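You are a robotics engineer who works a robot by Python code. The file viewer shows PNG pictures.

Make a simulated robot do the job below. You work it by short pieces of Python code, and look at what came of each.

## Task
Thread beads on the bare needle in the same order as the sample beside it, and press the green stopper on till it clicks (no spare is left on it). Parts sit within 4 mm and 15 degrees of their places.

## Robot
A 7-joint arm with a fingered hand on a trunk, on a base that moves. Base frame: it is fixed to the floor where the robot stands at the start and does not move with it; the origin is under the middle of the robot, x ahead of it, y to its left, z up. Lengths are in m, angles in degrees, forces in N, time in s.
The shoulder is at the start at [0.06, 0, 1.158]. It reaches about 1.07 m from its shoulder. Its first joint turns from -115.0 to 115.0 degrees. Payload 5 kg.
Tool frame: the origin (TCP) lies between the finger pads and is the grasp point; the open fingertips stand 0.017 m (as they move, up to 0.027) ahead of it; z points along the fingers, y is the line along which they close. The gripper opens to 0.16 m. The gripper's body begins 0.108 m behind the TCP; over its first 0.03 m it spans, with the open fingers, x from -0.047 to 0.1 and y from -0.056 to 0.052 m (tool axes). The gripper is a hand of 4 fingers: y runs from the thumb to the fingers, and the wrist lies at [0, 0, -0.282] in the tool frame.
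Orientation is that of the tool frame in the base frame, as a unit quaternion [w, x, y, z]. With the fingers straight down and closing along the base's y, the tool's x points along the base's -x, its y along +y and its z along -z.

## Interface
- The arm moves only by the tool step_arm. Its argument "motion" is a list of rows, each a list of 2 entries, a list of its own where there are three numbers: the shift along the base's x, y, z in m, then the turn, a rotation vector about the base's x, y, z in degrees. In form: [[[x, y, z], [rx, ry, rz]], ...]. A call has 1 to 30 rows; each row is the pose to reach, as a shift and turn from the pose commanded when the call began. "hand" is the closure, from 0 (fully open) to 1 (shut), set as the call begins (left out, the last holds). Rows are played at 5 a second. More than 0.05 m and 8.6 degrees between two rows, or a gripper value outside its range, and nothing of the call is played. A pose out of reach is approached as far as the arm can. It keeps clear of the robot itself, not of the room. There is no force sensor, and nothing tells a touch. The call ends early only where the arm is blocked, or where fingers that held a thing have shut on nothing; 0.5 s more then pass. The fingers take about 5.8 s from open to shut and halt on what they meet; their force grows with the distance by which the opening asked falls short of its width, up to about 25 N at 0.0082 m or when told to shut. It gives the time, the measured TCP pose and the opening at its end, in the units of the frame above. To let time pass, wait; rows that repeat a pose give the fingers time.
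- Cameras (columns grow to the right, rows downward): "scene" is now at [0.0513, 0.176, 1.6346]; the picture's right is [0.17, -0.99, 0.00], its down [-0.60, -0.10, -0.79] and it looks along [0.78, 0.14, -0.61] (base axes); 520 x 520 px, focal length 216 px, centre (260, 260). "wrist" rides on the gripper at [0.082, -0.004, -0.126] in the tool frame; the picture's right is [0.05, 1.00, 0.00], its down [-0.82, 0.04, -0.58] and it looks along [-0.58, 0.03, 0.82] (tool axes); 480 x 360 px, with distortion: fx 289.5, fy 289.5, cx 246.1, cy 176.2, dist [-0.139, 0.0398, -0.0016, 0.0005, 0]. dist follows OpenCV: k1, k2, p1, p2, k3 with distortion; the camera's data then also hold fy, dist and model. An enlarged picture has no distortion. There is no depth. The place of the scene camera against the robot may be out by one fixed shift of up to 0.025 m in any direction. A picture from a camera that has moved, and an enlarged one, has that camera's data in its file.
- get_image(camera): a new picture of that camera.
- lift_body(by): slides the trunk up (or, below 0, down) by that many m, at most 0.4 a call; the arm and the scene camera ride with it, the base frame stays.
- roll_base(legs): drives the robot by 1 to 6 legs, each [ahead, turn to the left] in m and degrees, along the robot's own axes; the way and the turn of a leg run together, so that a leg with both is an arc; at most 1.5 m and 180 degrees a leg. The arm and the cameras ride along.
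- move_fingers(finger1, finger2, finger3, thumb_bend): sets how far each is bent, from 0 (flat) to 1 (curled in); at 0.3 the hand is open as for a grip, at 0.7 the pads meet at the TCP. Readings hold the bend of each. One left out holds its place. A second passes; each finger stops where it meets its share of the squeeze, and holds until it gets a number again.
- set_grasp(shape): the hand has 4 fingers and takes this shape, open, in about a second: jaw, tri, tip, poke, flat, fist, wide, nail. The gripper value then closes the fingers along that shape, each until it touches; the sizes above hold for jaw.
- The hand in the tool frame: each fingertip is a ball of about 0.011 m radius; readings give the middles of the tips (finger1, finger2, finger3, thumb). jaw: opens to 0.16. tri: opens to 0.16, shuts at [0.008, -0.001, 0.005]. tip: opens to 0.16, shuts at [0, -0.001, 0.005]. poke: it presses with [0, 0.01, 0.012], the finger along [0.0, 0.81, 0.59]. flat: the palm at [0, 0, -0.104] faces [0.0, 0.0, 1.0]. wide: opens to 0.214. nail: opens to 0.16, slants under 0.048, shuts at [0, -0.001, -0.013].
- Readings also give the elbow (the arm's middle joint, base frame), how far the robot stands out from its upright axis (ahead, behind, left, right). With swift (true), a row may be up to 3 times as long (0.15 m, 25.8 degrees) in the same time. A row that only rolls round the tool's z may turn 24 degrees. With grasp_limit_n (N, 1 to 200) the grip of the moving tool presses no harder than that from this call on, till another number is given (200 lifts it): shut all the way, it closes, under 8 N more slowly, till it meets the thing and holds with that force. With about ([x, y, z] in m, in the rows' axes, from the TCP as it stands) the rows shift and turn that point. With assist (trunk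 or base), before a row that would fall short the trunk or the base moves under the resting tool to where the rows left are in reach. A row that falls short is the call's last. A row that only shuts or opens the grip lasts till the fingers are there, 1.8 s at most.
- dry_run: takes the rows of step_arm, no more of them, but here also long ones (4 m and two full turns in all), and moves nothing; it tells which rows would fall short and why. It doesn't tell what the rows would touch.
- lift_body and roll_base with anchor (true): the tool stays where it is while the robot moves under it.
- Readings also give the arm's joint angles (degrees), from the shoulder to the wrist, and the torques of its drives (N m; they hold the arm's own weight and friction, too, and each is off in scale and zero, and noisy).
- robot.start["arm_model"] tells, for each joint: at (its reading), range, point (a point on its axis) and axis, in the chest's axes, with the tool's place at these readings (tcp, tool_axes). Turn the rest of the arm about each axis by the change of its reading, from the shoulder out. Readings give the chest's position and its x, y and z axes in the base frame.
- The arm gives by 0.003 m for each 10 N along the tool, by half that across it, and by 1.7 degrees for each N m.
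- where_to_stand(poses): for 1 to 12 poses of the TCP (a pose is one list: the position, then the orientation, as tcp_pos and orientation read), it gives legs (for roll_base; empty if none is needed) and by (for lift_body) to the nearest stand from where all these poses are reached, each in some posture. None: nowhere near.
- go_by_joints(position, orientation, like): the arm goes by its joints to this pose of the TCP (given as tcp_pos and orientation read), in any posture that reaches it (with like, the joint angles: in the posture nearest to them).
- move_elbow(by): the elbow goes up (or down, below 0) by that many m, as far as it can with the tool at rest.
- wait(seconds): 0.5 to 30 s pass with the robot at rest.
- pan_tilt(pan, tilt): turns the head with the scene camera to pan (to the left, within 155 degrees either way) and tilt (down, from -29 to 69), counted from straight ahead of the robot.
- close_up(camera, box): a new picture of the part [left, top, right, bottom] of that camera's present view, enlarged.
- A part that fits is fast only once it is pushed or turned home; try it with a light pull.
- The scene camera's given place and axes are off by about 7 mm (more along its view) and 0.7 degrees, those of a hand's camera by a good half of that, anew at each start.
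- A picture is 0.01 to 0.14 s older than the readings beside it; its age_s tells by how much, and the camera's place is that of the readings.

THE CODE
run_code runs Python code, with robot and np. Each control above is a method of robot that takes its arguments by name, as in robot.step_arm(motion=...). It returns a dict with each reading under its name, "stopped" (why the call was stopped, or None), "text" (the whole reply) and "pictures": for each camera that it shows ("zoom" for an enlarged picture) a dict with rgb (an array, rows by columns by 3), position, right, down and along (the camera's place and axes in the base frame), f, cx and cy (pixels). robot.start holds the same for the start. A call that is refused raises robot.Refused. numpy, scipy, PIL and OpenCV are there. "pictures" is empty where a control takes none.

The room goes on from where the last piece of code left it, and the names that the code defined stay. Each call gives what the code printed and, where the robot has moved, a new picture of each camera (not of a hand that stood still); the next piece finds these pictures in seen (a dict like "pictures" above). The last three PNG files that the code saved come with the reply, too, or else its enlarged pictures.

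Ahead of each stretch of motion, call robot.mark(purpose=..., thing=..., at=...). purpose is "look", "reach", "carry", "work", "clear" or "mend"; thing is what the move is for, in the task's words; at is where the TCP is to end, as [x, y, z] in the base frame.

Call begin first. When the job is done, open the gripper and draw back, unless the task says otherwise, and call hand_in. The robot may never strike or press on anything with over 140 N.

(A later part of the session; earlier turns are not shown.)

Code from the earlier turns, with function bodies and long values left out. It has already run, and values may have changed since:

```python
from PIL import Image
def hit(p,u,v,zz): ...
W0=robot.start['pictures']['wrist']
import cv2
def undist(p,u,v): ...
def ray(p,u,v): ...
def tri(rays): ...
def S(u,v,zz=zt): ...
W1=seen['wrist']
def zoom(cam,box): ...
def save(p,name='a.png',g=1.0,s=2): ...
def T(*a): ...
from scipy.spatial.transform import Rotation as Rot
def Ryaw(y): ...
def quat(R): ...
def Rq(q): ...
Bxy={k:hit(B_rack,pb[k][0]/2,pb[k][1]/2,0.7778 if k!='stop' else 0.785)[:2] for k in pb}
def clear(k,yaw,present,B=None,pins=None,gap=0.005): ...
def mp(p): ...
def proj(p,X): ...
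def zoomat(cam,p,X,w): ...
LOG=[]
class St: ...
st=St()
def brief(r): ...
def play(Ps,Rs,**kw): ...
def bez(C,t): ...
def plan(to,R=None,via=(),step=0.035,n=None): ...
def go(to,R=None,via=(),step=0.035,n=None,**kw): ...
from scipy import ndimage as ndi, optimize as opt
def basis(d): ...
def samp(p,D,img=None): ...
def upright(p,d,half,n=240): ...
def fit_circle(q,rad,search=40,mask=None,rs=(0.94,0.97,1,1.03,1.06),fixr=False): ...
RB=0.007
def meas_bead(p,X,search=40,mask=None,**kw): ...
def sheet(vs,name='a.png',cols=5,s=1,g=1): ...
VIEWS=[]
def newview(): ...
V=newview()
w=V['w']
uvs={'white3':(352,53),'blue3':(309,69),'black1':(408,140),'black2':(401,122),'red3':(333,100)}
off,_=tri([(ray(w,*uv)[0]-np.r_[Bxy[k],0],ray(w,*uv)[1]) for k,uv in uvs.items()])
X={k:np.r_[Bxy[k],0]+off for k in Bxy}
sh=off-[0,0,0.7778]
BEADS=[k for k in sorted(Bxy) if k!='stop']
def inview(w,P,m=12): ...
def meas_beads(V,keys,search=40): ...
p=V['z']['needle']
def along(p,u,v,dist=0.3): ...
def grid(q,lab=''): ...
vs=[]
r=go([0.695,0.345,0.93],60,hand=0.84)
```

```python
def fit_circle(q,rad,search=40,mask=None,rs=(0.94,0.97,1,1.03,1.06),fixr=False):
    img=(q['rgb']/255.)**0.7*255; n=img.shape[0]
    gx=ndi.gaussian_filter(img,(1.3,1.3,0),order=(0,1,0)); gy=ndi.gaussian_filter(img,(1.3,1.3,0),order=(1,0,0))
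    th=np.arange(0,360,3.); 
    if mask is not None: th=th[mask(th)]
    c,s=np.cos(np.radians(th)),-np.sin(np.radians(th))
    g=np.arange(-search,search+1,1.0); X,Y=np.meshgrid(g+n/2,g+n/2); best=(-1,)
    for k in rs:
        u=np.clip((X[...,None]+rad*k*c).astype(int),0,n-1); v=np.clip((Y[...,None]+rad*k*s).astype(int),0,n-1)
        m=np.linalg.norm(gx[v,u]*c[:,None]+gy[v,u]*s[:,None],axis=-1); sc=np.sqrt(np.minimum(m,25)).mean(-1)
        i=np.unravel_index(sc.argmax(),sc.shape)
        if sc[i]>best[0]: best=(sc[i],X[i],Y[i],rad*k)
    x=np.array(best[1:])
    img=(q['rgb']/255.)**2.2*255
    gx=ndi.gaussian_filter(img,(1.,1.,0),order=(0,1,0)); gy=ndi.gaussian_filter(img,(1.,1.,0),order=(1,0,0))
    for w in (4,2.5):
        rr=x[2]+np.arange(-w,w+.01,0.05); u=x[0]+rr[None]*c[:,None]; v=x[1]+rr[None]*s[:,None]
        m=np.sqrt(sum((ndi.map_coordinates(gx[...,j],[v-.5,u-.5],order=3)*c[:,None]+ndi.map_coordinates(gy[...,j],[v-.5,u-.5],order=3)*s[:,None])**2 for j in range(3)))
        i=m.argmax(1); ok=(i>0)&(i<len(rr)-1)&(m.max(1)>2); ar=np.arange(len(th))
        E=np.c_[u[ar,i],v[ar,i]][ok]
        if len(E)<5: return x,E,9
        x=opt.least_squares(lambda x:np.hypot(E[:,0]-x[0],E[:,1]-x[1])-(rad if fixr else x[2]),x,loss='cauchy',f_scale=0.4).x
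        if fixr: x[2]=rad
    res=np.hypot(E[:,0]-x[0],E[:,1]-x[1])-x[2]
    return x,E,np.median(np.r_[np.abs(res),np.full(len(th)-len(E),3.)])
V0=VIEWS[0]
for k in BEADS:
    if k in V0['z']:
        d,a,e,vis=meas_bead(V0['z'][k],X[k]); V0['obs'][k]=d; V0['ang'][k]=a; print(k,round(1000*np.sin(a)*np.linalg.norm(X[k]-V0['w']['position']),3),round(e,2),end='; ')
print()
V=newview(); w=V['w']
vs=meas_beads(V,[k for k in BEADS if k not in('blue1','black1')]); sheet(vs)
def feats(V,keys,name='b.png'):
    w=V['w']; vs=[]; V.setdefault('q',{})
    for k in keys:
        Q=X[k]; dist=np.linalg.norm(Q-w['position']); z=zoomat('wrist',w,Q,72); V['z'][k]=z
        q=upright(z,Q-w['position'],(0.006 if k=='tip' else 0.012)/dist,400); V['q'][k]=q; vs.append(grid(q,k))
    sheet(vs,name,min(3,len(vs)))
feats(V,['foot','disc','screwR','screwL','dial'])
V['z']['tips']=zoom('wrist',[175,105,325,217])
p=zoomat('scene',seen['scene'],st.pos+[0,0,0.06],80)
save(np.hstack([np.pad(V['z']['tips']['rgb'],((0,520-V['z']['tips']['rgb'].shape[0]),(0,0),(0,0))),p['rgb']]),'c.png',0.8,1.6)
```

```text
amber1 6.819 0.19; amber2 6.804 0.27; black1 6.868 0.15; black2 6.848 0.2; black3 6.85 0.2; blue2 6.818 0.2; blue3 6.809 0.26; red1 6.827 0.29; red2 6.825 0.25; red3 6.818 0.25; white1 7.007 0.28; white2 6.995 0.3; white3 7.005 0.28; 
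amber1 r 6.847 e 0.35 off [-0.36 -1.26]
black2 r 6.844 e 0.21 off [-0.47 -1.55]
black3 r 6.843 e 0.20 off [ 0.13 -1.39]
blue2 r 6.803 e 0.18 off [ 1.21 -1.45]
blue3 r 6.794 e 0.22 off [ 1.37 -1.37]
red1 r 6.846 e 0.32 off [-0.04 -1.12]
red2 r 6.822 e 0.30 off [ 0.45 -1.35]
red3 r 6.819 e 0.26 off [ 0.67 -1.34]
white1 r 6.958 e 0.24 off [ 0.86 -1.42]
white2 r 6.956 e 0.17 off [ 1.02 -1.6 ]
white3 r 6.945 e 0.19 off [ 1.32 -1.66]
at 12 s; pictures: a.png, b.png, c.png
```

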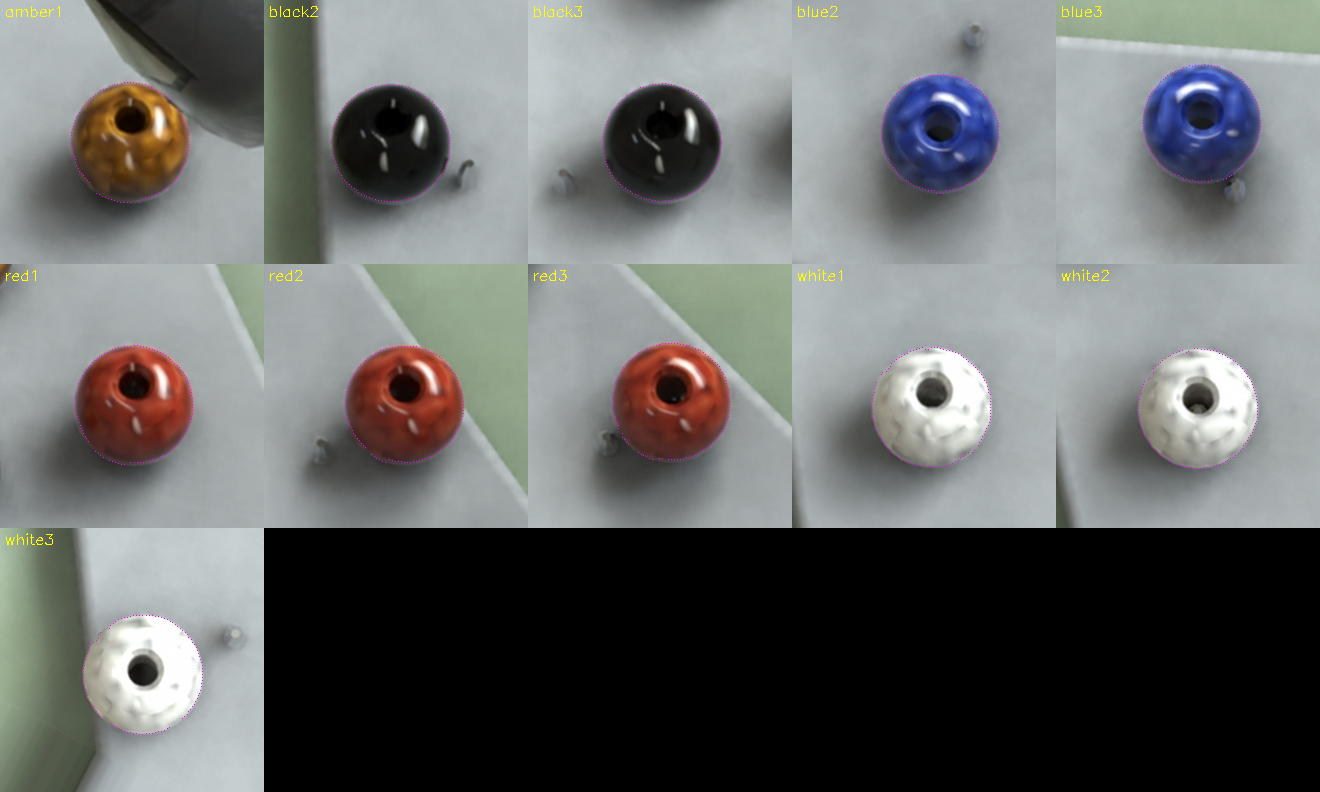

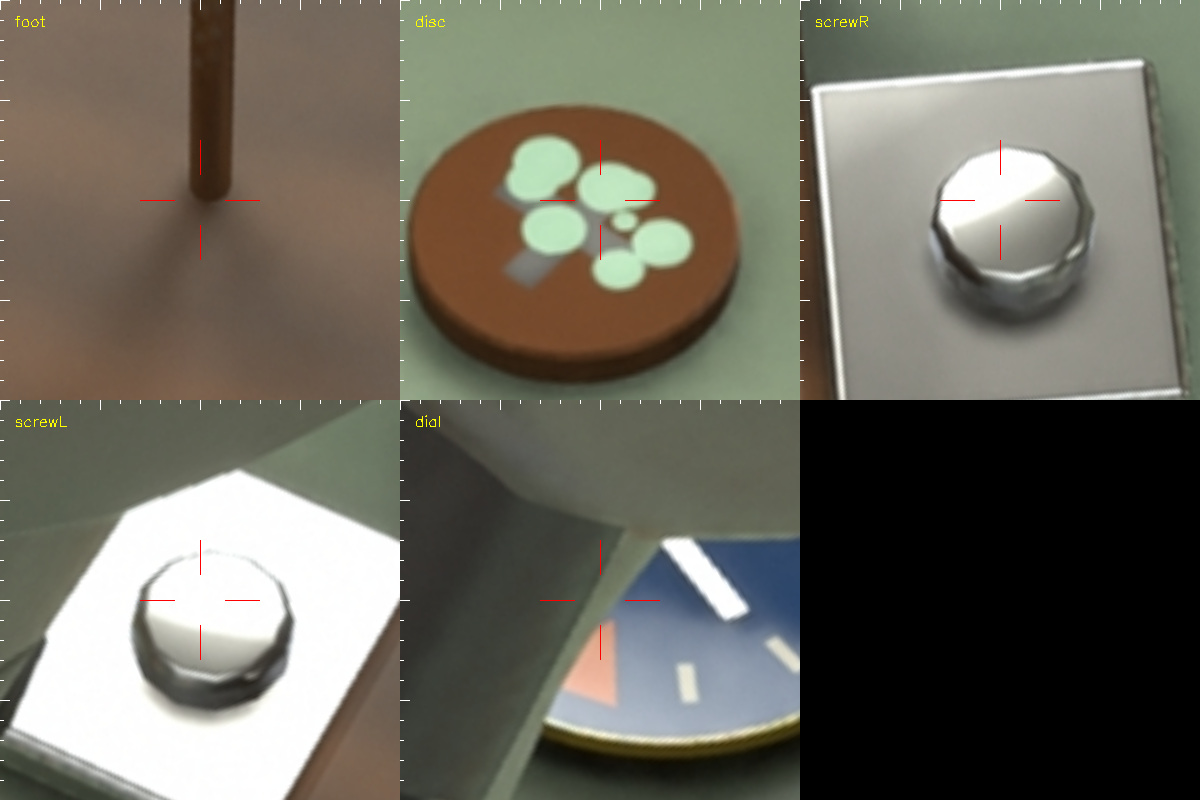

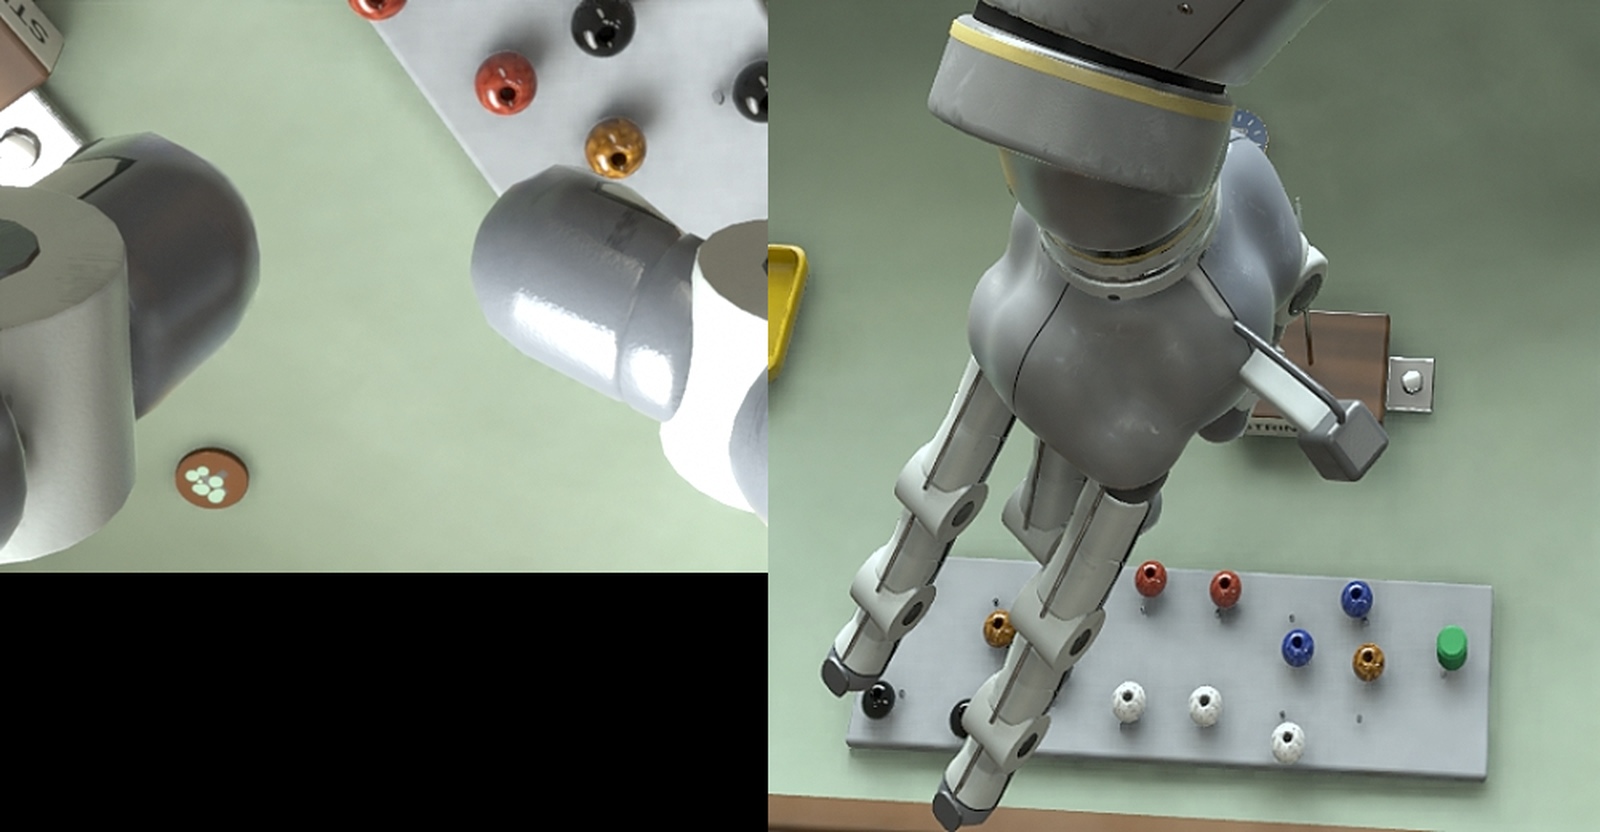

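```python
for k,uv in {'foot':(210.5,185),'disc':(224.5,221),'screwR':(211.5,211),'screwL':(212,213)}.items():
    V['obs'][k]=ray(V['q'][k],*uv)[1]
for Vv in VIEWS:
    R=Rq(Vv['r']['orientation']); w=Vv['w']
    print(R.T@(w['position']-Vv['r']['tcp_pos']), Vv['Rcmd'].T@(w['position']-Vv['cmd']), R.T@w['right'],R.T@w['down'],R.T@w['along'])
R=Rq(robot.start['orientation']); print(R.T@(W0['position']-robot.start['tcp_pos']),R.T@W0['right'],R.T@W0['down'],R.T@W0['along'])
def Cm(p): 
    M=np.c_[p['right'],p['down'],p['along']]; u,s,vt=np.linalg.svd(M); return u@vt
CT=Rot.from_matrix([Rq(Vv['r']['orientation']).T@Cm(Vv['w']) for Vv in VIEWS]+[R.T@Cm(W0)]).mean().as_matrix()
cT=np.array([0.082,-0.004,-0.126])
def intool(p,c=None,C=None):
    q=dict(p); C=CT if C is None else C; q['position']=cT if c is None else c; q['right'],q['down'],q['along']=C.T; return q
def outline(p,Xc,rad,n=90):
    d=np.array(Xc)-p['position']; a=np.arcsin(rad/np.linalg.norm(d)); d,e1,e2=basis(d); t=np.linspace(0,2*np.pi,n,endpoint=False)
    return proj(p,p['position']+d*np.cos(a)+np.sin(a)*(np.outer(np.cos(t),e1)+np.outer(np.sin(t),e2)))
def draw(p,curves,s=2,g=0.7):
    im=cv2.resize(np.clip((p['rgb']/255.)**g*255,0,255).astype(np.uint8),None,fx=s,fy=s,interpolation=cv2.INTER_CUBIC)
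    cols=[(255,0,0),(255,255,0),(0,255,255),(255,0,255)]
    for i,c in enumerate(curves):
        for u,v in np.atleast_2d(c): cv2.circle(im,(int(round(u*s-.5)),int(round(v*s-.5))),1,cols[i%4],-1)
    return im
V['z']['f2']=zoom('wrist',[255,125,335,185]); V['z']['th']=zoom('wrist',[160,122,240,182])
def tipsheet(c=None,C=None):
    vs=[]
    for Vv in VIEWS[:2]:
        ft=np.array(Vv['r']['fingertips'])
        for k,i,rad in (('th',3,0.0125),('f2',1,0.0105)):
            p=intool(Vv['z'][k],c,C); vs.append(draw(p,[outline(p,ft[i],rad),proj(p,ft[i])],1.6)[:570,:766])
    sheet(vs,'a.png',2)
tipsheet()
```

```text
[ 0.0813 -0.0015 -0.1248] [ 0.0811 -0.0032 -0.1252] [0.0507 0.9987 0.0004] [-0.8151  0.0417 -0.5779] [-0.5771  0.029   0.8161]
[ 0.0827 -0.0033 -0.1242] [ 0.0814 -0.0038 -0.1256] [ 0.0516  0.9986 -0.0018] [-0.8149  0.0411 -0.5784] [-0.5775  0.0313  0.8158]
[ 0.0819 -0.0034 -0.1243] [0.0489 0.9988 0.0002] [-0.8141  0.04   -0.5793] [-0.5787  0.0281  0.8151]
at 12 s; pictures: a.png
```

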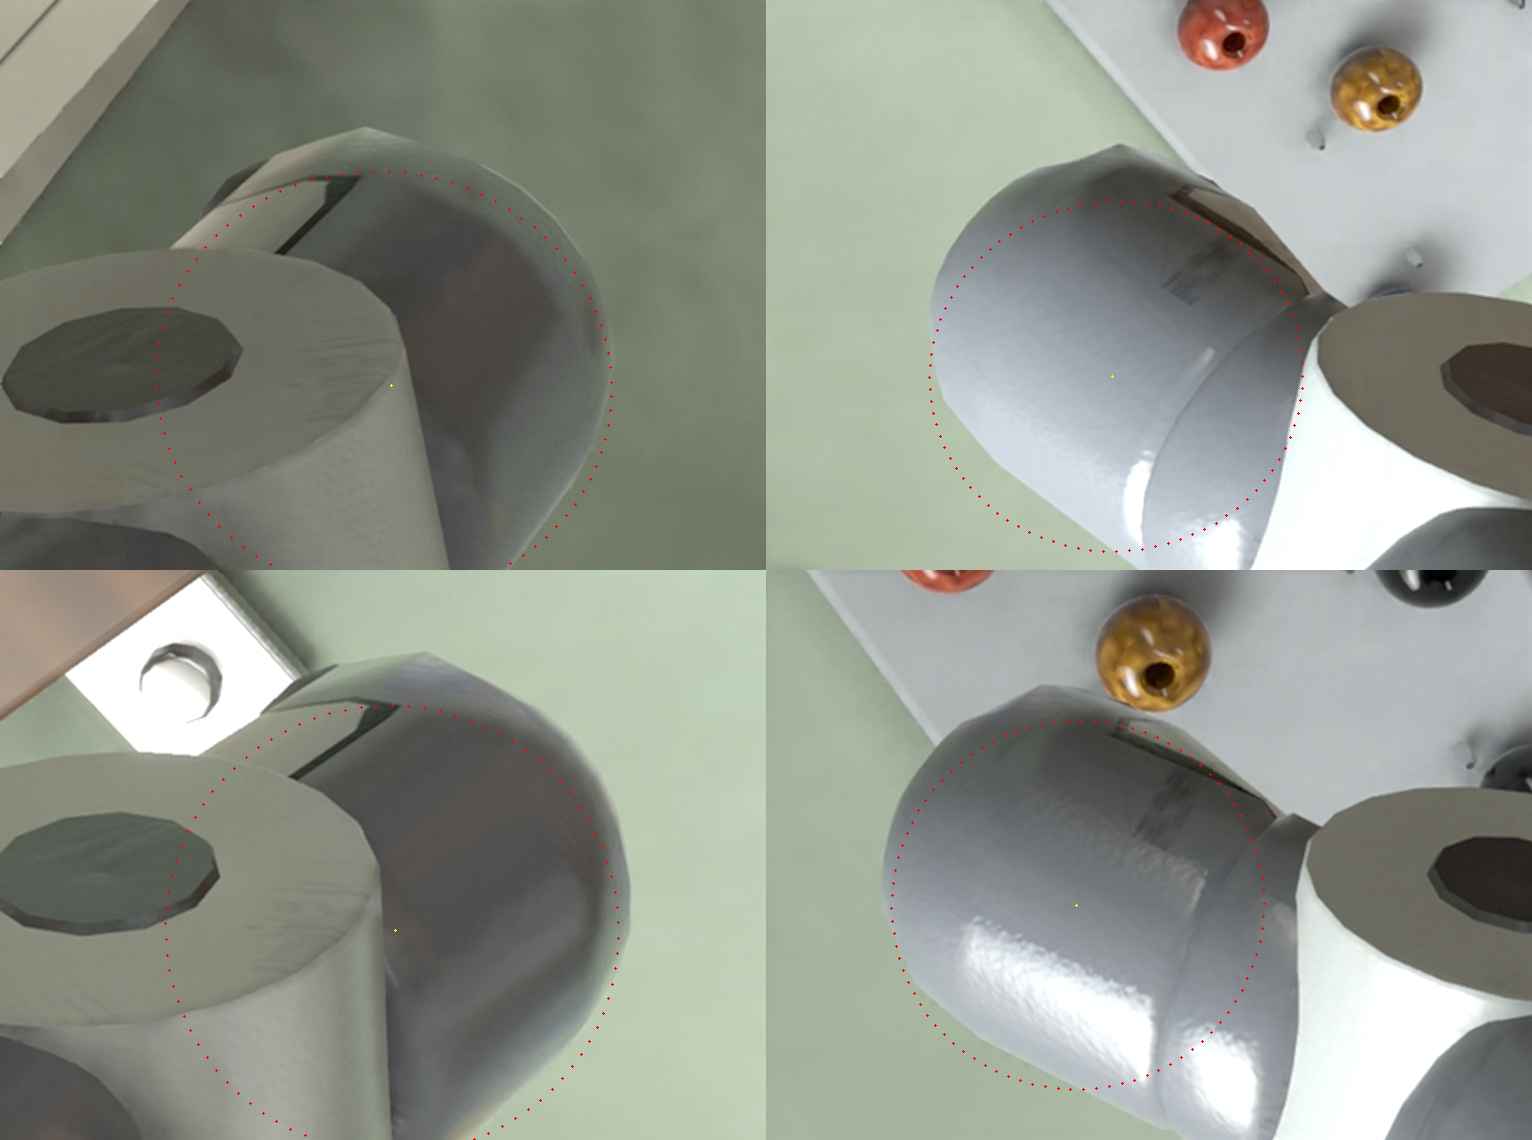

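```python
import glob
fs=sorted(glob.glob('*_zoom.png'))[:26]
for f in fs[14:22]:
    im=Image.open(f); print(f,im.size,im.info)
im=np.mean([W0['rgb'].astype(float),W1['rgb'].astype(float)],0)
save(np.hstack([W1['rgb'][80:230,0:120],W1['rgb'][80:230,360:480]]),'a.png',0.7,6)
```

```text
at 12 s; pictures: a.png
```

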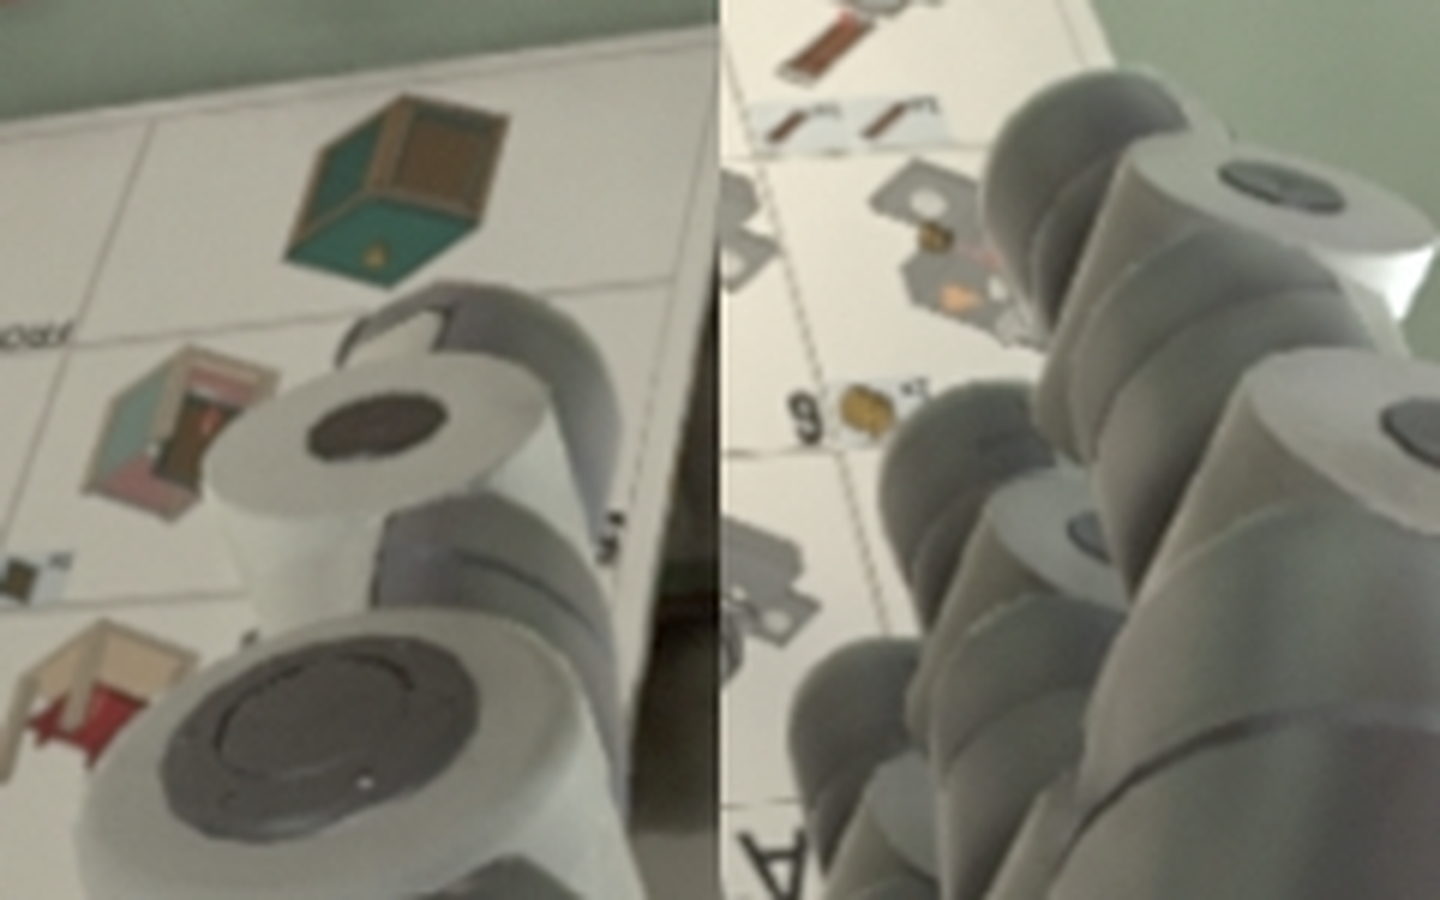

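```python
r=go([0.6405,0.471,0.805],60,via=[[0.645,0.465,0.88]])
V=newview(); w=V['w']
vs=meas_beads(V,['black1','black2','amber1','blue1','black3','red1']); sheet(vs,cols=3)
```

```text
t 14.0 tcp [0.6403 0.471  0.8069] cmd [0.6405 0.471  0.805 ] rot err [-0.04 -0.16 -0.16] open 0.0258 f2 [0.0007 0.0234 0.0059] th [ 0.0001 -0.0248  0.0037] stopped None
black1 r 6.887 e 0.20 off [ 0.05 -1.37]
black2 r 6.847 e 0.14 off [ 0.28 -1.65]
amber1 r 6.915 e 0.45 off [ 0.22 -1.4 ]
blue1 r 6.379 e 3.00 off [1.29 7.5 ]
black3 r 6.829 e 0.15 off [ 0.89 -1.4 ]
red1 r 6.933 e 0.33 off [ 0.65 -1.18]
at 14 s; pictures: scene, wrist, a.png
```

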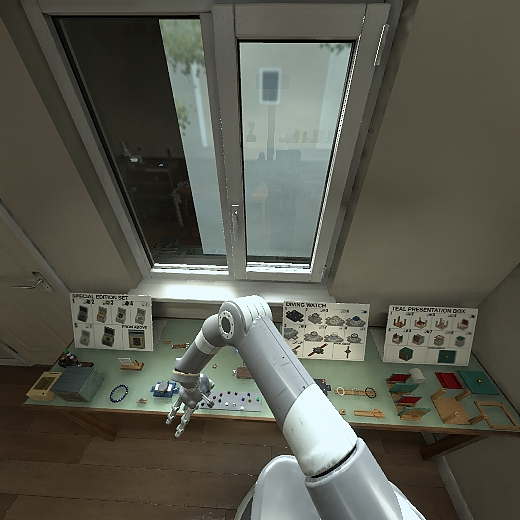

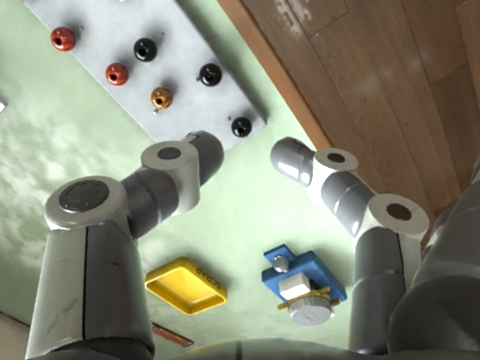

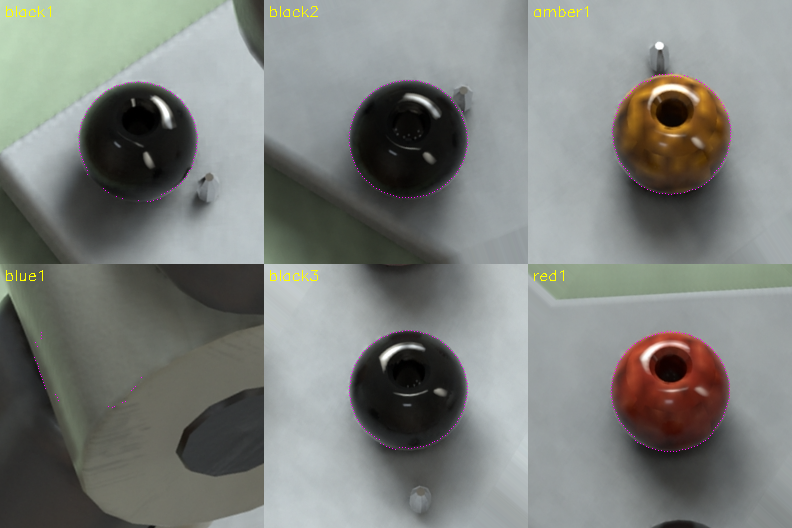

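```python
for d_ in (V['obs'],V['ang'],V['z']): d_.pop('blue1')
vs=meas_beads(V,['red2'])
def rv(v): return Rot.from_rotvec(v).as_matrix()
HE={'rot':np.zeros(3),'rb':0.0069}
def ba(views,verbose=True):
    keys=sorted({k for V in views for k in V['obs']}); nv=len(views)
    bk=[k for k in keys if k in BEADS]
    x0=np.r_[HE['rot'],HE['rb'],np.concatenate([V.get('dl',np.zeros(6)) for V in views]),np.concatenate([X[k] for k in keys])]
    pre=[(Cm(V['w']),[keys.index(k) for k in V['obs']],np.array([Cm(V['w']).T@d for d in V['obs'].values()])) for V in views]
    def f(x,det=False):
        Re=rv(x[:3]); P=x[4+6*nv:].reshape(-1,3); res=[x[:3]/np.radians(0.4)]; out=[]
        for i,V in enumerate(views):
            dl=x[4+6*i:10+6*i]; C0,ix,D=pre[i]; C=rv(dl[3:])@C0@Re; c=V['w']['position']+dl[:3]
            res+=[dl[:3]/0.0004,dl[3:]/np.radians(0.06)]
            if det: V['dl']=dl; V['c']=c; V['C']=C
            if not ix: continue
            Q=(P[ix]-c)@C; n=np.linalg.norm(Q,axis=1); e=(Q/n[:,None]-D)*n[:,None]
            res.append(e.ravel()/0.00005)
            res.append(np.array([(np.sin(V['ang'][k])*n[j]-x[3])/0.0001 for j,k in enumerate(V['obs']) if k in V['ang']]))
            if det and verbose: print('view',i,'dl',np.round(dl[:3]*1000,2),np.round(np.degrees(dl[3:]),3),{k:round(float(a),2) for k,a in zip(V['obs'],np.linalg.norm(e,axis=1)*1000)})
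        zb=np.array([P[keys.index(k),2] for k in bk]); res.append((zb-zb.mean())/0.00005)
        if 'tip' in keys: res.append((P[keys.index('tip'),:2]-P[keys.index('foot'),:2])/0.0001)
        res.append((P.ravel()-x0[4+6*nv:])/0.05)
        return np.concatenate(res)
    s=opt.least_squares(f,x0,x_scale=1e-3,loss='soft_l1',f_scale=2); x=s.x; f(x,True)
    sd=np.sqrt(np.diag(np.linalg.inv(s.jac.T@s.jac)))
    HE['rot']=x[:3]; HE['rb']=x[3]
    for k,p_,e in zip(keys,x[4+6*nv:].reshape(-1,3),sd[4+6*nv:].reshape(-1,3)):
        X[k]=p_
        if verbose: print(k,p_,np.round(e*1000,2))
    print('he rot',np.degrees(x[:3]),np.degrees(sd[:3]),'rb',x[3]*1000,sd[3]*1000,'cost',s.cost)
ba(VIEWS)
```

```text
red2 r 6.917 e 0.27 off [ 1.09 -1.35]
view 0 dl [-0.02 -0.2  -0.27] [-0.019 -0.008 -0.029] {'amber1': 0.05, 'amber2': 0.0, 'black1': 0.06, 'black2': 0.01, 'black3': 0.05, 'blue2': 0.04, 'blue3': 0.03, 'red1': 0.04, 'red2': 0.07, 'red3': 0.03, 'white1': 0.04, 'white2': 0.04, 'white3': 0.03, 'tip': 0.0, 'foot': 0.08, 'dial': 0.0, 'disc': 0.0, 'screwR': 0.02, 'screwL': 0.13}
view 1 dl [0.17 0.35 0.28] [0.029 0.027 0.003] {'amber1': 0.05, 'black2': 0.02, 'black3': 0.04, 'blue2': 0.04, 'blue3': 0.03, 'red1': 0.03, 'red2': 0.05, 'red3': 0.03, 'white1': 0.04, 'white2': 0.03, 'white3': 0.03, 'foot': 0.07, 'disc': 0.0, 'screwR': 0.02, 'screwL': 0.12}
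view 2 dl [-0.15 -0.13 -0.01] [-0.017 -0.015  0.021] {'black1': 0.05, 'black2': 0.03, 'amber1': 0.1, 'black3': 0.06, 'red1': 0.02, 'red2': 0.01}
amber1 [0.6763 0.4279 0.7633] [0.47 0.69 0.59]
amber2 [0.6923 0.2719 0.7633] [0.42 0.53 0.59]
black1 [0.6422 0.4681 0.7633] [0.54 0.75 0.59]
black2 [0.6425 0.4301 0.7633] [0.48 0.66 0.59]
black3 [0.6678 0.3999 0.7633] [0.44 0.63 0.59]
blue2 [0.6922 0.3024 0.7633] [0.4  0.55 0.59]
blue3 [0.7147 0.282  0.7633] [0.42 0.57 0.59]
dial [0.9012 0.3885 0.7555] [18.53 23.85 39.87]
disc [0.8136 0.475  0.7522] [0.62 0.97 0.77]
foot [0.8043 0.3237 0.7687] [0.46 0.74 0.66]
red1 [0.6915 0.4026 0.7633] [0.44 0.66 0.59]
red2 [0.7063 0.3706 0.7633] [0.42 0.64 0.59]
red3 [0.7083 0.3381 0.7633] [0.4  0.6  0.59]
screwL [0.7985 0.3701 0.7552] [0.49 0.79 0.69]
screwR [0.8111 0.2776 0.7549] [0.51 0.76 0.68]
tip [0.8043 0.3237 0.9171] [0.44 0.76 0.44]
white1 [0.6604 0.3662 0.7633] [0.41 0.57 0.59]
white2 [0.6646 0.3347 0.7633] [0.4  0.54 0.59]
white3 [0.6581 0.298  0.7633] [0.4  0.5  0.59]
he rot [ 0.2523 -0.1942  0.097 ] [0.1144 0.1022 0.126 ] rb 6.842714272261074 0.02354179535826992 cost 25.962021558108397
at 14 s; pictures: 095_zoom.png
```

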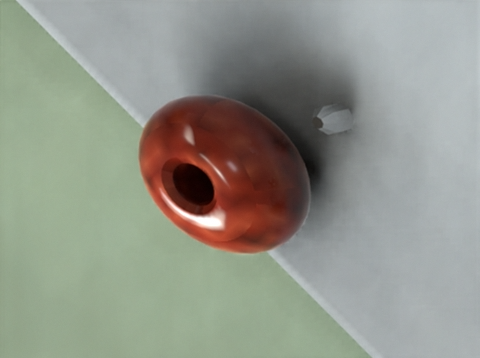

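```python
def camdirs(p,uvs):
    return np.array([Cm(p).T@ray(p,u,v)[1] for u,v in uvs])
SIL=[]
def w1(pts,right): return [((360+(x-720)/6) if right else x/6,80+y/6) for x,y in pts]
SIL.append(('t',[0,-0.0927,0.0042],0,camdirs(W1,w1([(520,289),(560,310),(595,350),(615,400),(621,440),(615,480)],0))))
SIL.append(('f',[0.0302,0.0902,0.0064],1,camdirs(W1,w1([(1110,67),(1060,80),(1020,110),(992,150),(982,195),(990,240)],1))))
SIL.append(('f',[0,0.0902,0.0064],1,camdirs(W1,w1([(990,381),(940,393),(905,420),(884,460),(880,500),(888,540)],1))))
SIL.append(('f',[-0.0302,0.0902,0.0064],1,camdirs(W1,w1([(890,638),(845,648),(810,672),(790,710),(790,750)],1))))
def zs(pts,ox,oy): return [((x-ox)/1.6,(y-oy)/1.6) for x,y in pts]
V0,V1=VIEWS[:2]
SIL.append(('t',[0,-0.060,0.0046],2,camdirs(V0['z']['th'],zs([(450,153),(520,194),(570,248),(598,297),(612,360),(605,430),(580,475),(545,520)],0,0))))
SIL.append(('f',[0,0.0587,0.0058],3,camdirs(V0['z']['f2'],zs([(1070,160),(1020,188),(975,222),(945,262),(930,310),(935,370),(965,432),(1010,470),(1080,520),(1220,188),(1270,238)],766,0))))
SIL.append(('t',[0,-0.0244,0.0037],4,camdirs(V1['z']['th'],zs([(490,685),(550,722),(595,775),(622,835),(630,890),(615,965),(590,1022),(520,1082),(470,1122),(230,740)],0,570))))
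SIL.append(('f',[0,0.0230,0.006],5,camdirs(V1['z']['f2'],zs([(990,710),(940,745),(905,795),(885,850),(884,890),(900,945),(925,995),(985,1040),(1080,1088),(1180,733),(1240,782)],766,570))))
def silres(x,prior=True):
    c=x[:3]; C=CT@rv(HE['rot']); res=[]
    for kind,cen,j,D in SIL:
        rad,a=(x[3],x[5]) if kind=='f' else (x[4],x[5]); n=x[6]; ph=x[7+j]; s=-1 if kind=='f' else 1
        cen=np.array(cen)+[0,x[13+2*j],x[14+2*j]]
        ax=np.array([0,s*np.sin(ph),np.cos(ph)]); d=D@C.T; t0=d@(cen-c)
        Q=c+d[:,None]*(t0[:,None]+np.linspace(-0.025,0.008,166))[...,None]-cen
        t=Q@ax; rho=np.linalg.norm(Q-t[...,None]*ax,axis=-1)
        g=((np.maximum(t,0)/a)**n+rho**n)**(1/n)
        res.append((g.min(1)-rad)/0.0002)
    res+= [x[13:]/0.0003,[(x[5]-1)/0.05],(x[:3]-[0.082,-0.004,-0.125])/0.004,(x[7:13]-np.radians([0,0,25,30,45,50]))/0.3]
    return np.concatenate(res)
x0=np.r_[0.082,-0.004,-0.125,0.0105,0.0125,1,2.3,np.radians([0,0,25,30,45,50]),np.zeros(12)]
s=opt.least_squares(silres,x0,x_scale=np.r_[[1e-3]*5,.1,.1,[.1]*6,[1e-3]*12]); sd=np.sqrt(np.diag(np.linalg.inv(s.jac.T@s.jac)))
print(s.x[:5]*1000,sd[:5]*1000,s.x[5:7],np.degrees(s.x[7:13]),s.x[13:]*1000,s.cost)
cE=s.x[:3].copy(); SILX=s.x.copy()
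for Vv in VIEWS:
    R=Rq(Vv['r']['orientation']); w=Vv['w']
    print(R.T@(w['position']-Vv['r']['tcp_pos']), Vv['Rcmd'].T@(w['position']-Vv['cmd']))
```

```text
[  79.6644   -3.4217 -125.8474    9.9414   12.1566] [0.1758 0.1554 0.4781 0.0668 0.1089] [1.0178 3.0304] [ 29.8393 -14.2235  37.8796  25.0938  30.3709  40.3272] [ 0.6879  0.3217 -0.2184  0.0007 -0.6146 -0.3784  0.2159  0.4017  0.1514 -0.36   -0.2254  0.0191] 37.46350670813583
[ 0.0813 -0.0015 -0.1248] [ 0.0811 -0.0032 -0.1252]
[ 0.0827 -0.0033 -0.1242] [ 0.0814 -0.0038 -0.1256]
[ 0.0818 -0.0035 -0.1264] [ 0.082  -0.0028 -0.1282]
at 14 s; pictures: none, as the robot has not moved
```

```python
def toolpose(V):
    R=V['C']@(CT@rv(HE['rot'])).T; return V['c']-R@cE,R
def pnp(V,verbose=True):
    C0=Cm(V['w']); ks=[k for k in V['obs'] if k in X]; D=np.array([C0.T@V['obs'][k] for k in ks]).reshape(-1,3); P=np.array([X[k] for k in ks]).reshape(-1,3); Re=rv(HE['rot'])
    def f(dl,det=False):
        C=rv(dl[3:])@C0@Re; c=V['w']['position']+dl[:3]
        Q=(P-c)@C; n=np.linalg.norm(Q,axis=1); e=(Q/n[:,None]-D)*n[:,None]
        if det:
            V['dl']=dl; V['c']=c; V['C']=C
            if verbose: print('pnp dl',np.round(dl[:3]*1000,2),np.round(np.degrees(dl[3:]),3),{k:round(float(a),2) for k,a in zip(ks,np.linalg.norm(e,axis=1)*1000)})
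        return np.r_[dl[:3]/0.0007,dl[3:]/np.radians(0.06),e.ravel()/0.00006,[(np.sin(V['ang'][k])*n[j]-HE['rb'])/0.0001 for j,k in enumerate(ks) if k in V['ang']]]
    f(opt.least_squares(f,np.zeros(6),x_scale=1e-3,loss='soft_l1',f_scale=2).x,True)
    p,R=toolpose(V)
    if verbose: print('tool',p,'tool-cmd mm',np.round((p-V['cmd'])*1000,2),'rot',np.round(Rot.from_matrix(R@V['Rcmd'].T).as_rotvec(degrees=True),2))
    return p,R
for Vv in VIEWS: p_,R_=pnp(Vv)
OFF=p_-V['cmd']
tgt=X['black1']+[0,0,-0.0063+0.0175]-R_@[0,0.0004,0]
r=go(tgt-OFF,step=0.012)
V=newview(); vs=meas_beads(V,['black1','black2','amber1','black3','red1']); p_,R_=pnp(V)
print('bead in tool',R_.T@(X['black1']-p_)); print(r['joint torques'])
V['z']['tips']=zoom('wrist',[175,105,325,217]); save(V['z']['tips'],'b.png',0.7,2); sheet(vs)
```

```text
pnp dl [-0.02 -0.22 -0.28] [-0.017 -0.008 -0.029] {'amber1': 0.05, 'amber2': 0.0, 'black1': 0.05, 'black2': 0.01, 'black3': 0.05, 'blue2': 0.04, 'blue3': 0.03, 'red1': 0.04, 'red2': 0.07, 'red3': 0.03, 'white1': 0.04, 'white2': 0.04, 'white3': 0.04, 'tip': 0.01, 'foot': 0.08, 'dial': 0.0, 'disc': 0.0, 'screwR': 0.02, 'screwL': 0.13}
tool [0.7687 0.2189 1.0191] tool-cmd mm [-1.25 -1.1  -0.92] rot [0.03 0.03 0.05]
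pnp dl [0.17 0.39 0.3 ] [0.022 0.028 0.003] {'amber1': 0.05, 'black2': 0.02, 'black3': 0.04, 'blue2': 0.04, 'blue3': 0.03, 'red1': 0.03, 'red2': 0.05, 'red3': 0.03, 'white1': 0.04, 'white2': 0.03, 'white3': 0.03, 'foot': 0.07, 'disc': 0.01, 'screwR': 0.03, 'screwL': 0.12}
tool [0.6949 0.3432 0.9299] tool-cmd mm [-0.11 -1.76 -0.13] rot [-0.15 -0.01 -0.18]
pnp dl [-0.15 -0.14 -0.01] [-0.011 -0.016  0.02 ] {'black1': 0.05, 'black2': 0.03, 'amber1': 0.1, 'black3': 0.06, 'red1': 0.02, 'red2': 0.01}
tool [0.6391 0.4686 0.8072] tool-cmd mm [-1.41 -2.35  2.2 ] rot [-0.2  -0.15 -0.12]
t 15.3 tcp [0.6453 0.4686 0.776 ] cmd [0.644  0.4702 0.7723] rot err [-0.18 -0.37 -0.25] open 0.0263 f2 [0.0007 0.0234 0.0059] th [ 0.0001 -0.0233  0.0036] stopped None
black1 r 6.776 e 0.24 off [-0.69  0.98]
black2 r 6.741 e 0.26 off [-0.64  1.07]
amber1 r 6.823 e 0.33 off [-0.98  1.11]
black3 r 6.779 e 0.15 off [-0.76  1.37]
red1 r 6.883 e 0.30 off [-0.97  1.36]
pnp dl [ 0.32 -0.49  1.03] [-0.013 -0.03   0.024] {'black1': 0.05, 'black2': 0.02, 'amber1': 0.12, 'black3': 0.05, 'red1': 0.02}
tool [0.6438 0.4671 0.7763] tool-cmd mm [-0.11 -3.11  4.01] rot [-0.29 -0.38 -0.26]
bead in tool [-0.     0.002  0.013]
[-0.58, -25.21, 6.47, -3.9, -0.07, -0.38, 0.07]
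at 15 s; pictures: scene, wrist, b.png, a.png
```

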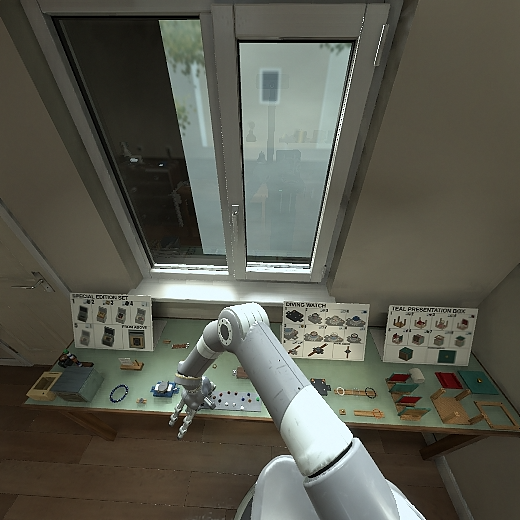

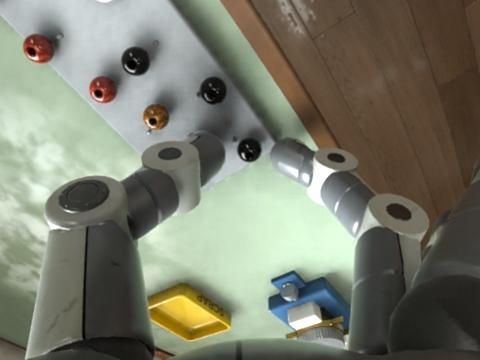

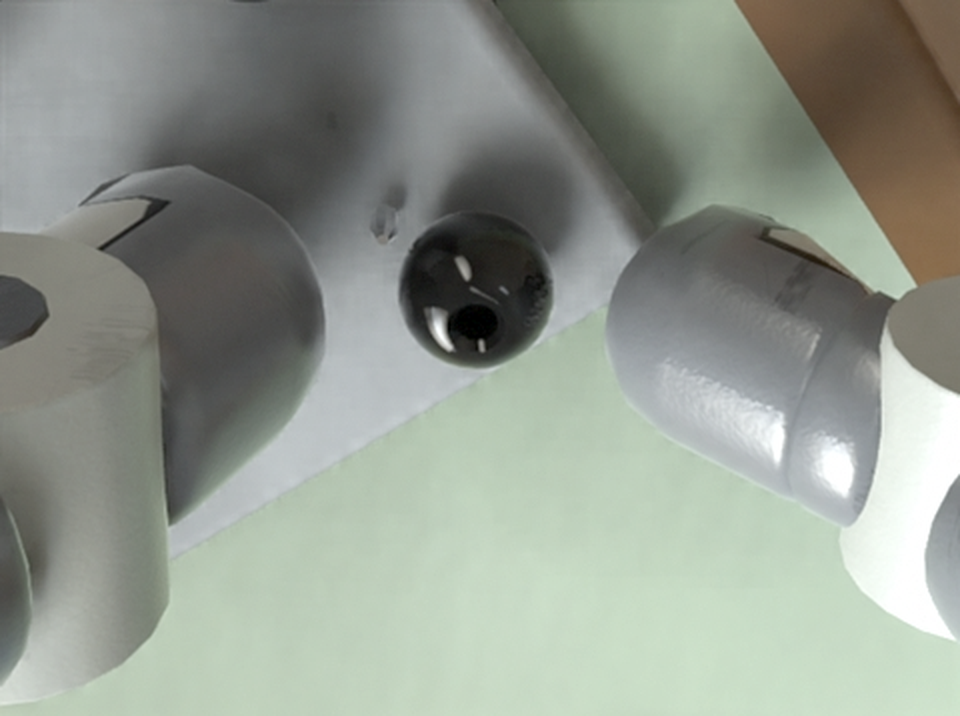

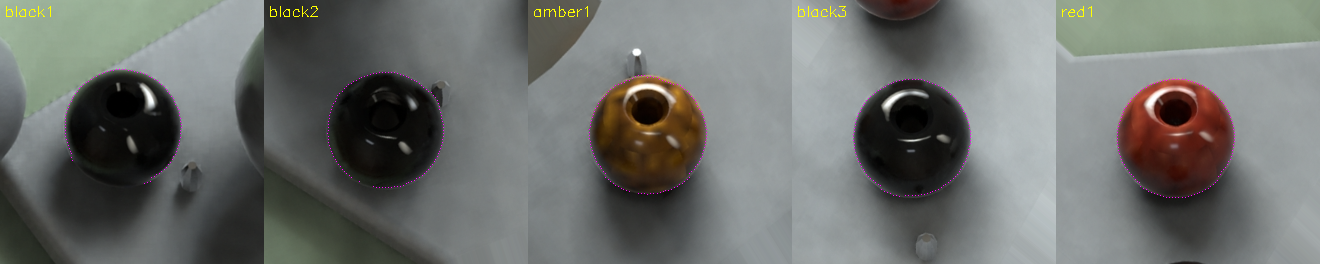

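```python
for c,R,rr,kw in LOG: print(c,np.round((np.array(rr['tcp_pos'])-c)*1000,1),rr['joint angles'],rr['joint torques'],rr['chest position'],rr['bend'],rr['fingertips'])
print(r['text'])
a=VIEWS[2]['w']['rgb'].astype(float); b=VIEWS[3]['w']['rgb'].astype(float)
for nm,(x0,y0,x1,y1) in {'thumb hub':(150,143,190,165),'thumb mid':(55,180,115,215),'f2 hub':(322,151,352,166),'f2 mid':(378,200,420,225)}.items():
    M=np.eye(2,3,dtype=np.float32); M[0,2]=x0; M[1,2]=y0
    cc,M=cv2.findTransformECC(a[y0:y1,x0:x1].mean(2).astype(np.float32),b.mean(2).astype(np.float32),M,cv2.MOTION_TRANSLATION,(3,100,1e-6),None,1)
    print(nm,cc,M[0,2]-x0,M[1,2]-y0)
p=zoomat('scene',seen['scene'],st.pos+[0.007,0.007,0.03],60); save(p,'a.png',0.8,2)
```

```text
[0.77 0.22 1.02] [ 1.2 -0.7  0.5] [1.3, 43.3, 33.9, 117.1, -54.4, 38.2, -85.5] [0.31, -20.55, 7.55, -5.61, 0.17, -0.12, 0.01] [0.2915, -0.0002, 1.3578] [0.01, 0.46, 0.01, 0.45] [[0.0303, 0.1248, -0.0148], [-0.0003, 0.0587, 0.0054], [-0.0301, 0.1252, -0.0151], [0.0, -0.06, 0.005]]
[0.695 0.345 0.93 ] [1.7 0.3 1.2] [-21.0, 55.5, 28.2, 110.9, -63.9, 32.9, -68.3] [-0.39, -23.55, 7.16, -3.9, 0.03, -0.12, 0.11] [0.2915, 0.0, 1.3584] [0.03, 0.65, 0.03, 0.64] [[0.0304, 0.1218, -0.0123], [0.0003, 0.0227, 0.0061], [-0.0297, 0.1223, -0.012], [-0.0003, -0.0239, 0.0037]]
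[0.6405 0.471  0.805 ] [-0.2  0.   1.9] [-39.4, 75.3, 24.8, 88.6, -65.0, 34.1, -59.9] [0.37, -26.66, 8.3, -4.69, 0.16, 0.11, 0.05] [0.2914, 0.0001, 1.3584] [0.01, 0.64, 0.02, 0.63] [[0.0299, 0.1243, -0.0146], [0.0007, 0.0234, 0.0059], [-0.0302, 0.1254, -0.0151], [0.0001, -0.0248, 0.0037]]
[0.644  0.4702 0.7723] [ 1.3 -1.6  3.7] [-40.1, 79.4, 23.6, 84.9, -65.3, 33.0, -60.0] [-0.58, -25.21, 6.47, -3.9, -0.07, -0.38, 0.07] [0.2914, -0.0007, 1.3583] [0.01, 0.64, 0.02, 0.63] [[0.0299, 0.1243, -0.0146], [0.0007, 0.0234, 0.0059], [-0.0302, 0.1254, -0.0151], [0.0001, -0.0233, 0.0036]]
t: 15.3
tcp_pos: [0.6453, 0.4686, 0.776]
orientation: [0.002, -0.498, 0.867, -0.003]
opening: 0.0263
shape: tip
bend: [0.01, 0.64, 0.02, 0.63]
fingertips: [[0.0299, 0.1243, -0.0146], [0.0007, 0.0234, 0.0059], [-0.0302, 0.1254, -0.0151], [0.0001, -0.0233, 0.0036]]
joint angles: [-40.1, 79.4, 23.6, 84.9, -65.3, 33.0, -60.0]
joint torques: [-0.58, -25.21, 6.47, -3.9, -0.07, -0.38, 0.07]
elbow: [0.6393, 0.2606, 1.3946]
joints allow a turn about the tool's z of: [330.0, -110.0]
trunk travel left (down, up): [-0.967, 0.023]
robot x, y, heading: [0.2889, -0.0041, -0.0]
stands out: [0.436, 0.302, 0.574, 0.345]
chest position: [0.2914, -0.0007, 1.3583]
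chest axes: [[1.0, 0.0014, 0.0002], [-0.0014, 1.0, 0.0], [-0.0002, 0.0, 1.0]]
head pan, tilt: [9.9, 37.5]
thumb hub 0.9880254063768702 0.8157654 0.29612732
thumb mid 0.9881862408567257 0.11608124 0.056350708
f2 hub 0.9985756633350233 -0.09295654 -0.017227173
f2 mid 0.9967803317311926 -0.1000061 0.019882202
at 15 s; pictures: a.png
```

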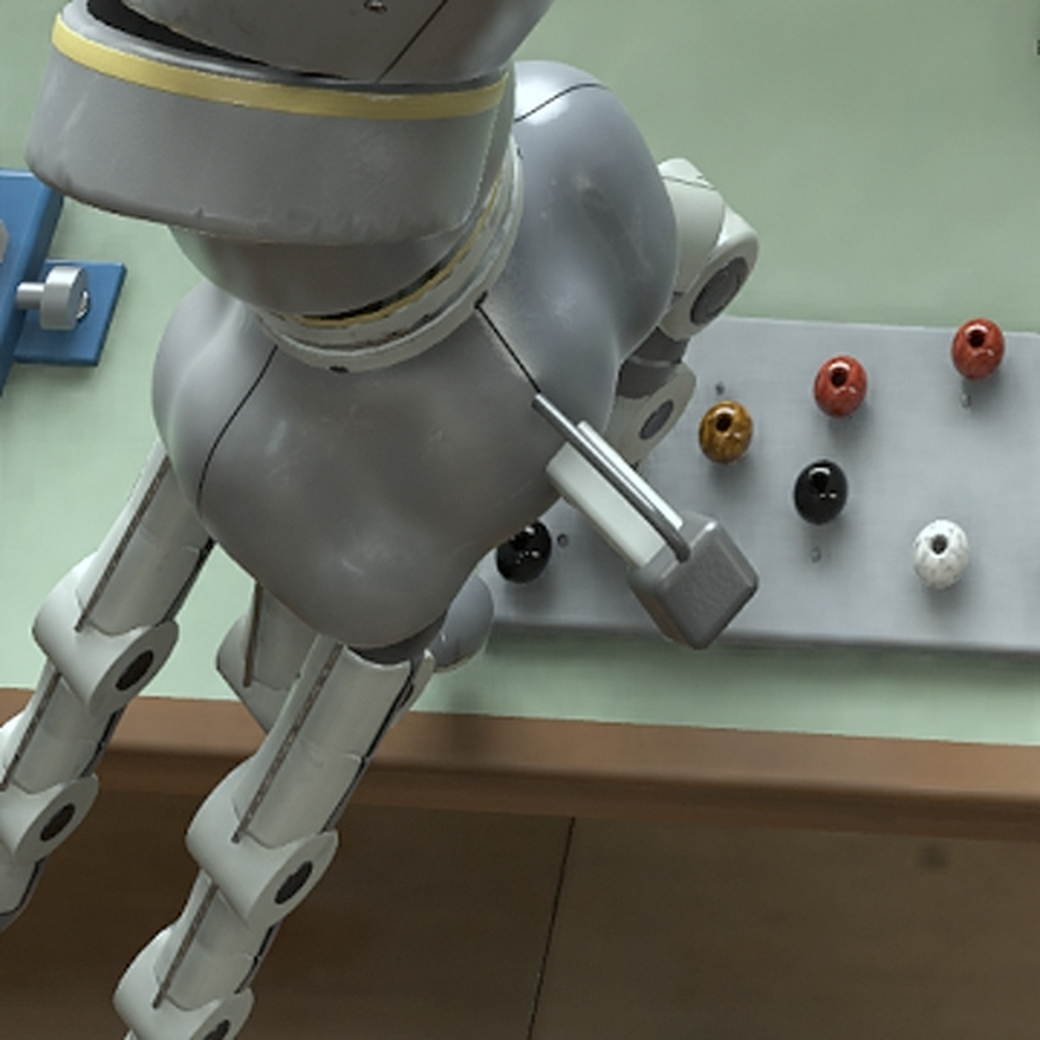

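```python
r=play([st.pos+[0,0,0.0013]],[st.R],hand=1.0,grasp_limit_n=5); print(r['joint torques'])
V=newview(); X['held']=X['black1'].copy()
vs=meas_beads(V,['black2','amber1','black3','red1']); p_,R_=pnp(V)
def toolcam(p): return intool(p,cE,CT@rv(HE['rot']))
def held(V,guess,mask=None,search=40):
    wt=toolcam(V['w']); z=zoomat('wrist',wt,guess,72); V['z']['held']=z; zt=toolcam(z)
    d,a,e,vis=meas_bead(zt,guess,search,mask)
    b=cE+d*HE['rb']/np.sin(a); print('held bead in tool mm',np.round(b*1000,2),'e %.2f'%e); V['held']=(d,a)
    return b,vis
b,vis=held(V,np.array([0,0.0015,0.013])); print('world',p_+R_@b-X['black1'])
V['z']['tips']=zoom('wrist',[175,105,325,217]); save(V['z']['held'],'b.png',0.6,2); sheet(vs+[vis])
```

```text
t 16.0 tcp [0.645  0.4696 0.7766] cmd [0.644  0.4702 0.7736] rot err [-0.18 -0.37 -0.25] open 0.0176 f2 [0.0007 0.0205 0.0058] th [-0.0001 -0.0215  0.0048] stopped None
[-0.22, -24.4, 6.81, -3.53, 0.08, -0.28, 0.04]
black2 r 6.714 e 0.25 off [0.31 0.8 ]
amber1 r 6.786 e 0.33 off [-0.2  0.8]
black3 r 6.738 e 0.15 off [0.04 1.17]
red1 r 6.840 e 0.31 off [-0.29  1.14]
pnp dl [-0.72 -0.35  1.68] [ 0.002 -0.015  0.032] {'black2': 0.08, 'amber1': 0.1, 'black3': 0.05, 'red1': 0.04}
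tool [0.644  0.4675 0.7772] tool-cmd mm [ 0.01 -2.69  3.69] rot [-0.22 -0.28 -0.24]
held bead in tool mm [ 0.11  1.88 14.12] e 0.21
world [ 0.0002  0.0003 -0.0001]
at 16 s; pictures: scene, wrist, b.png, a.png
```

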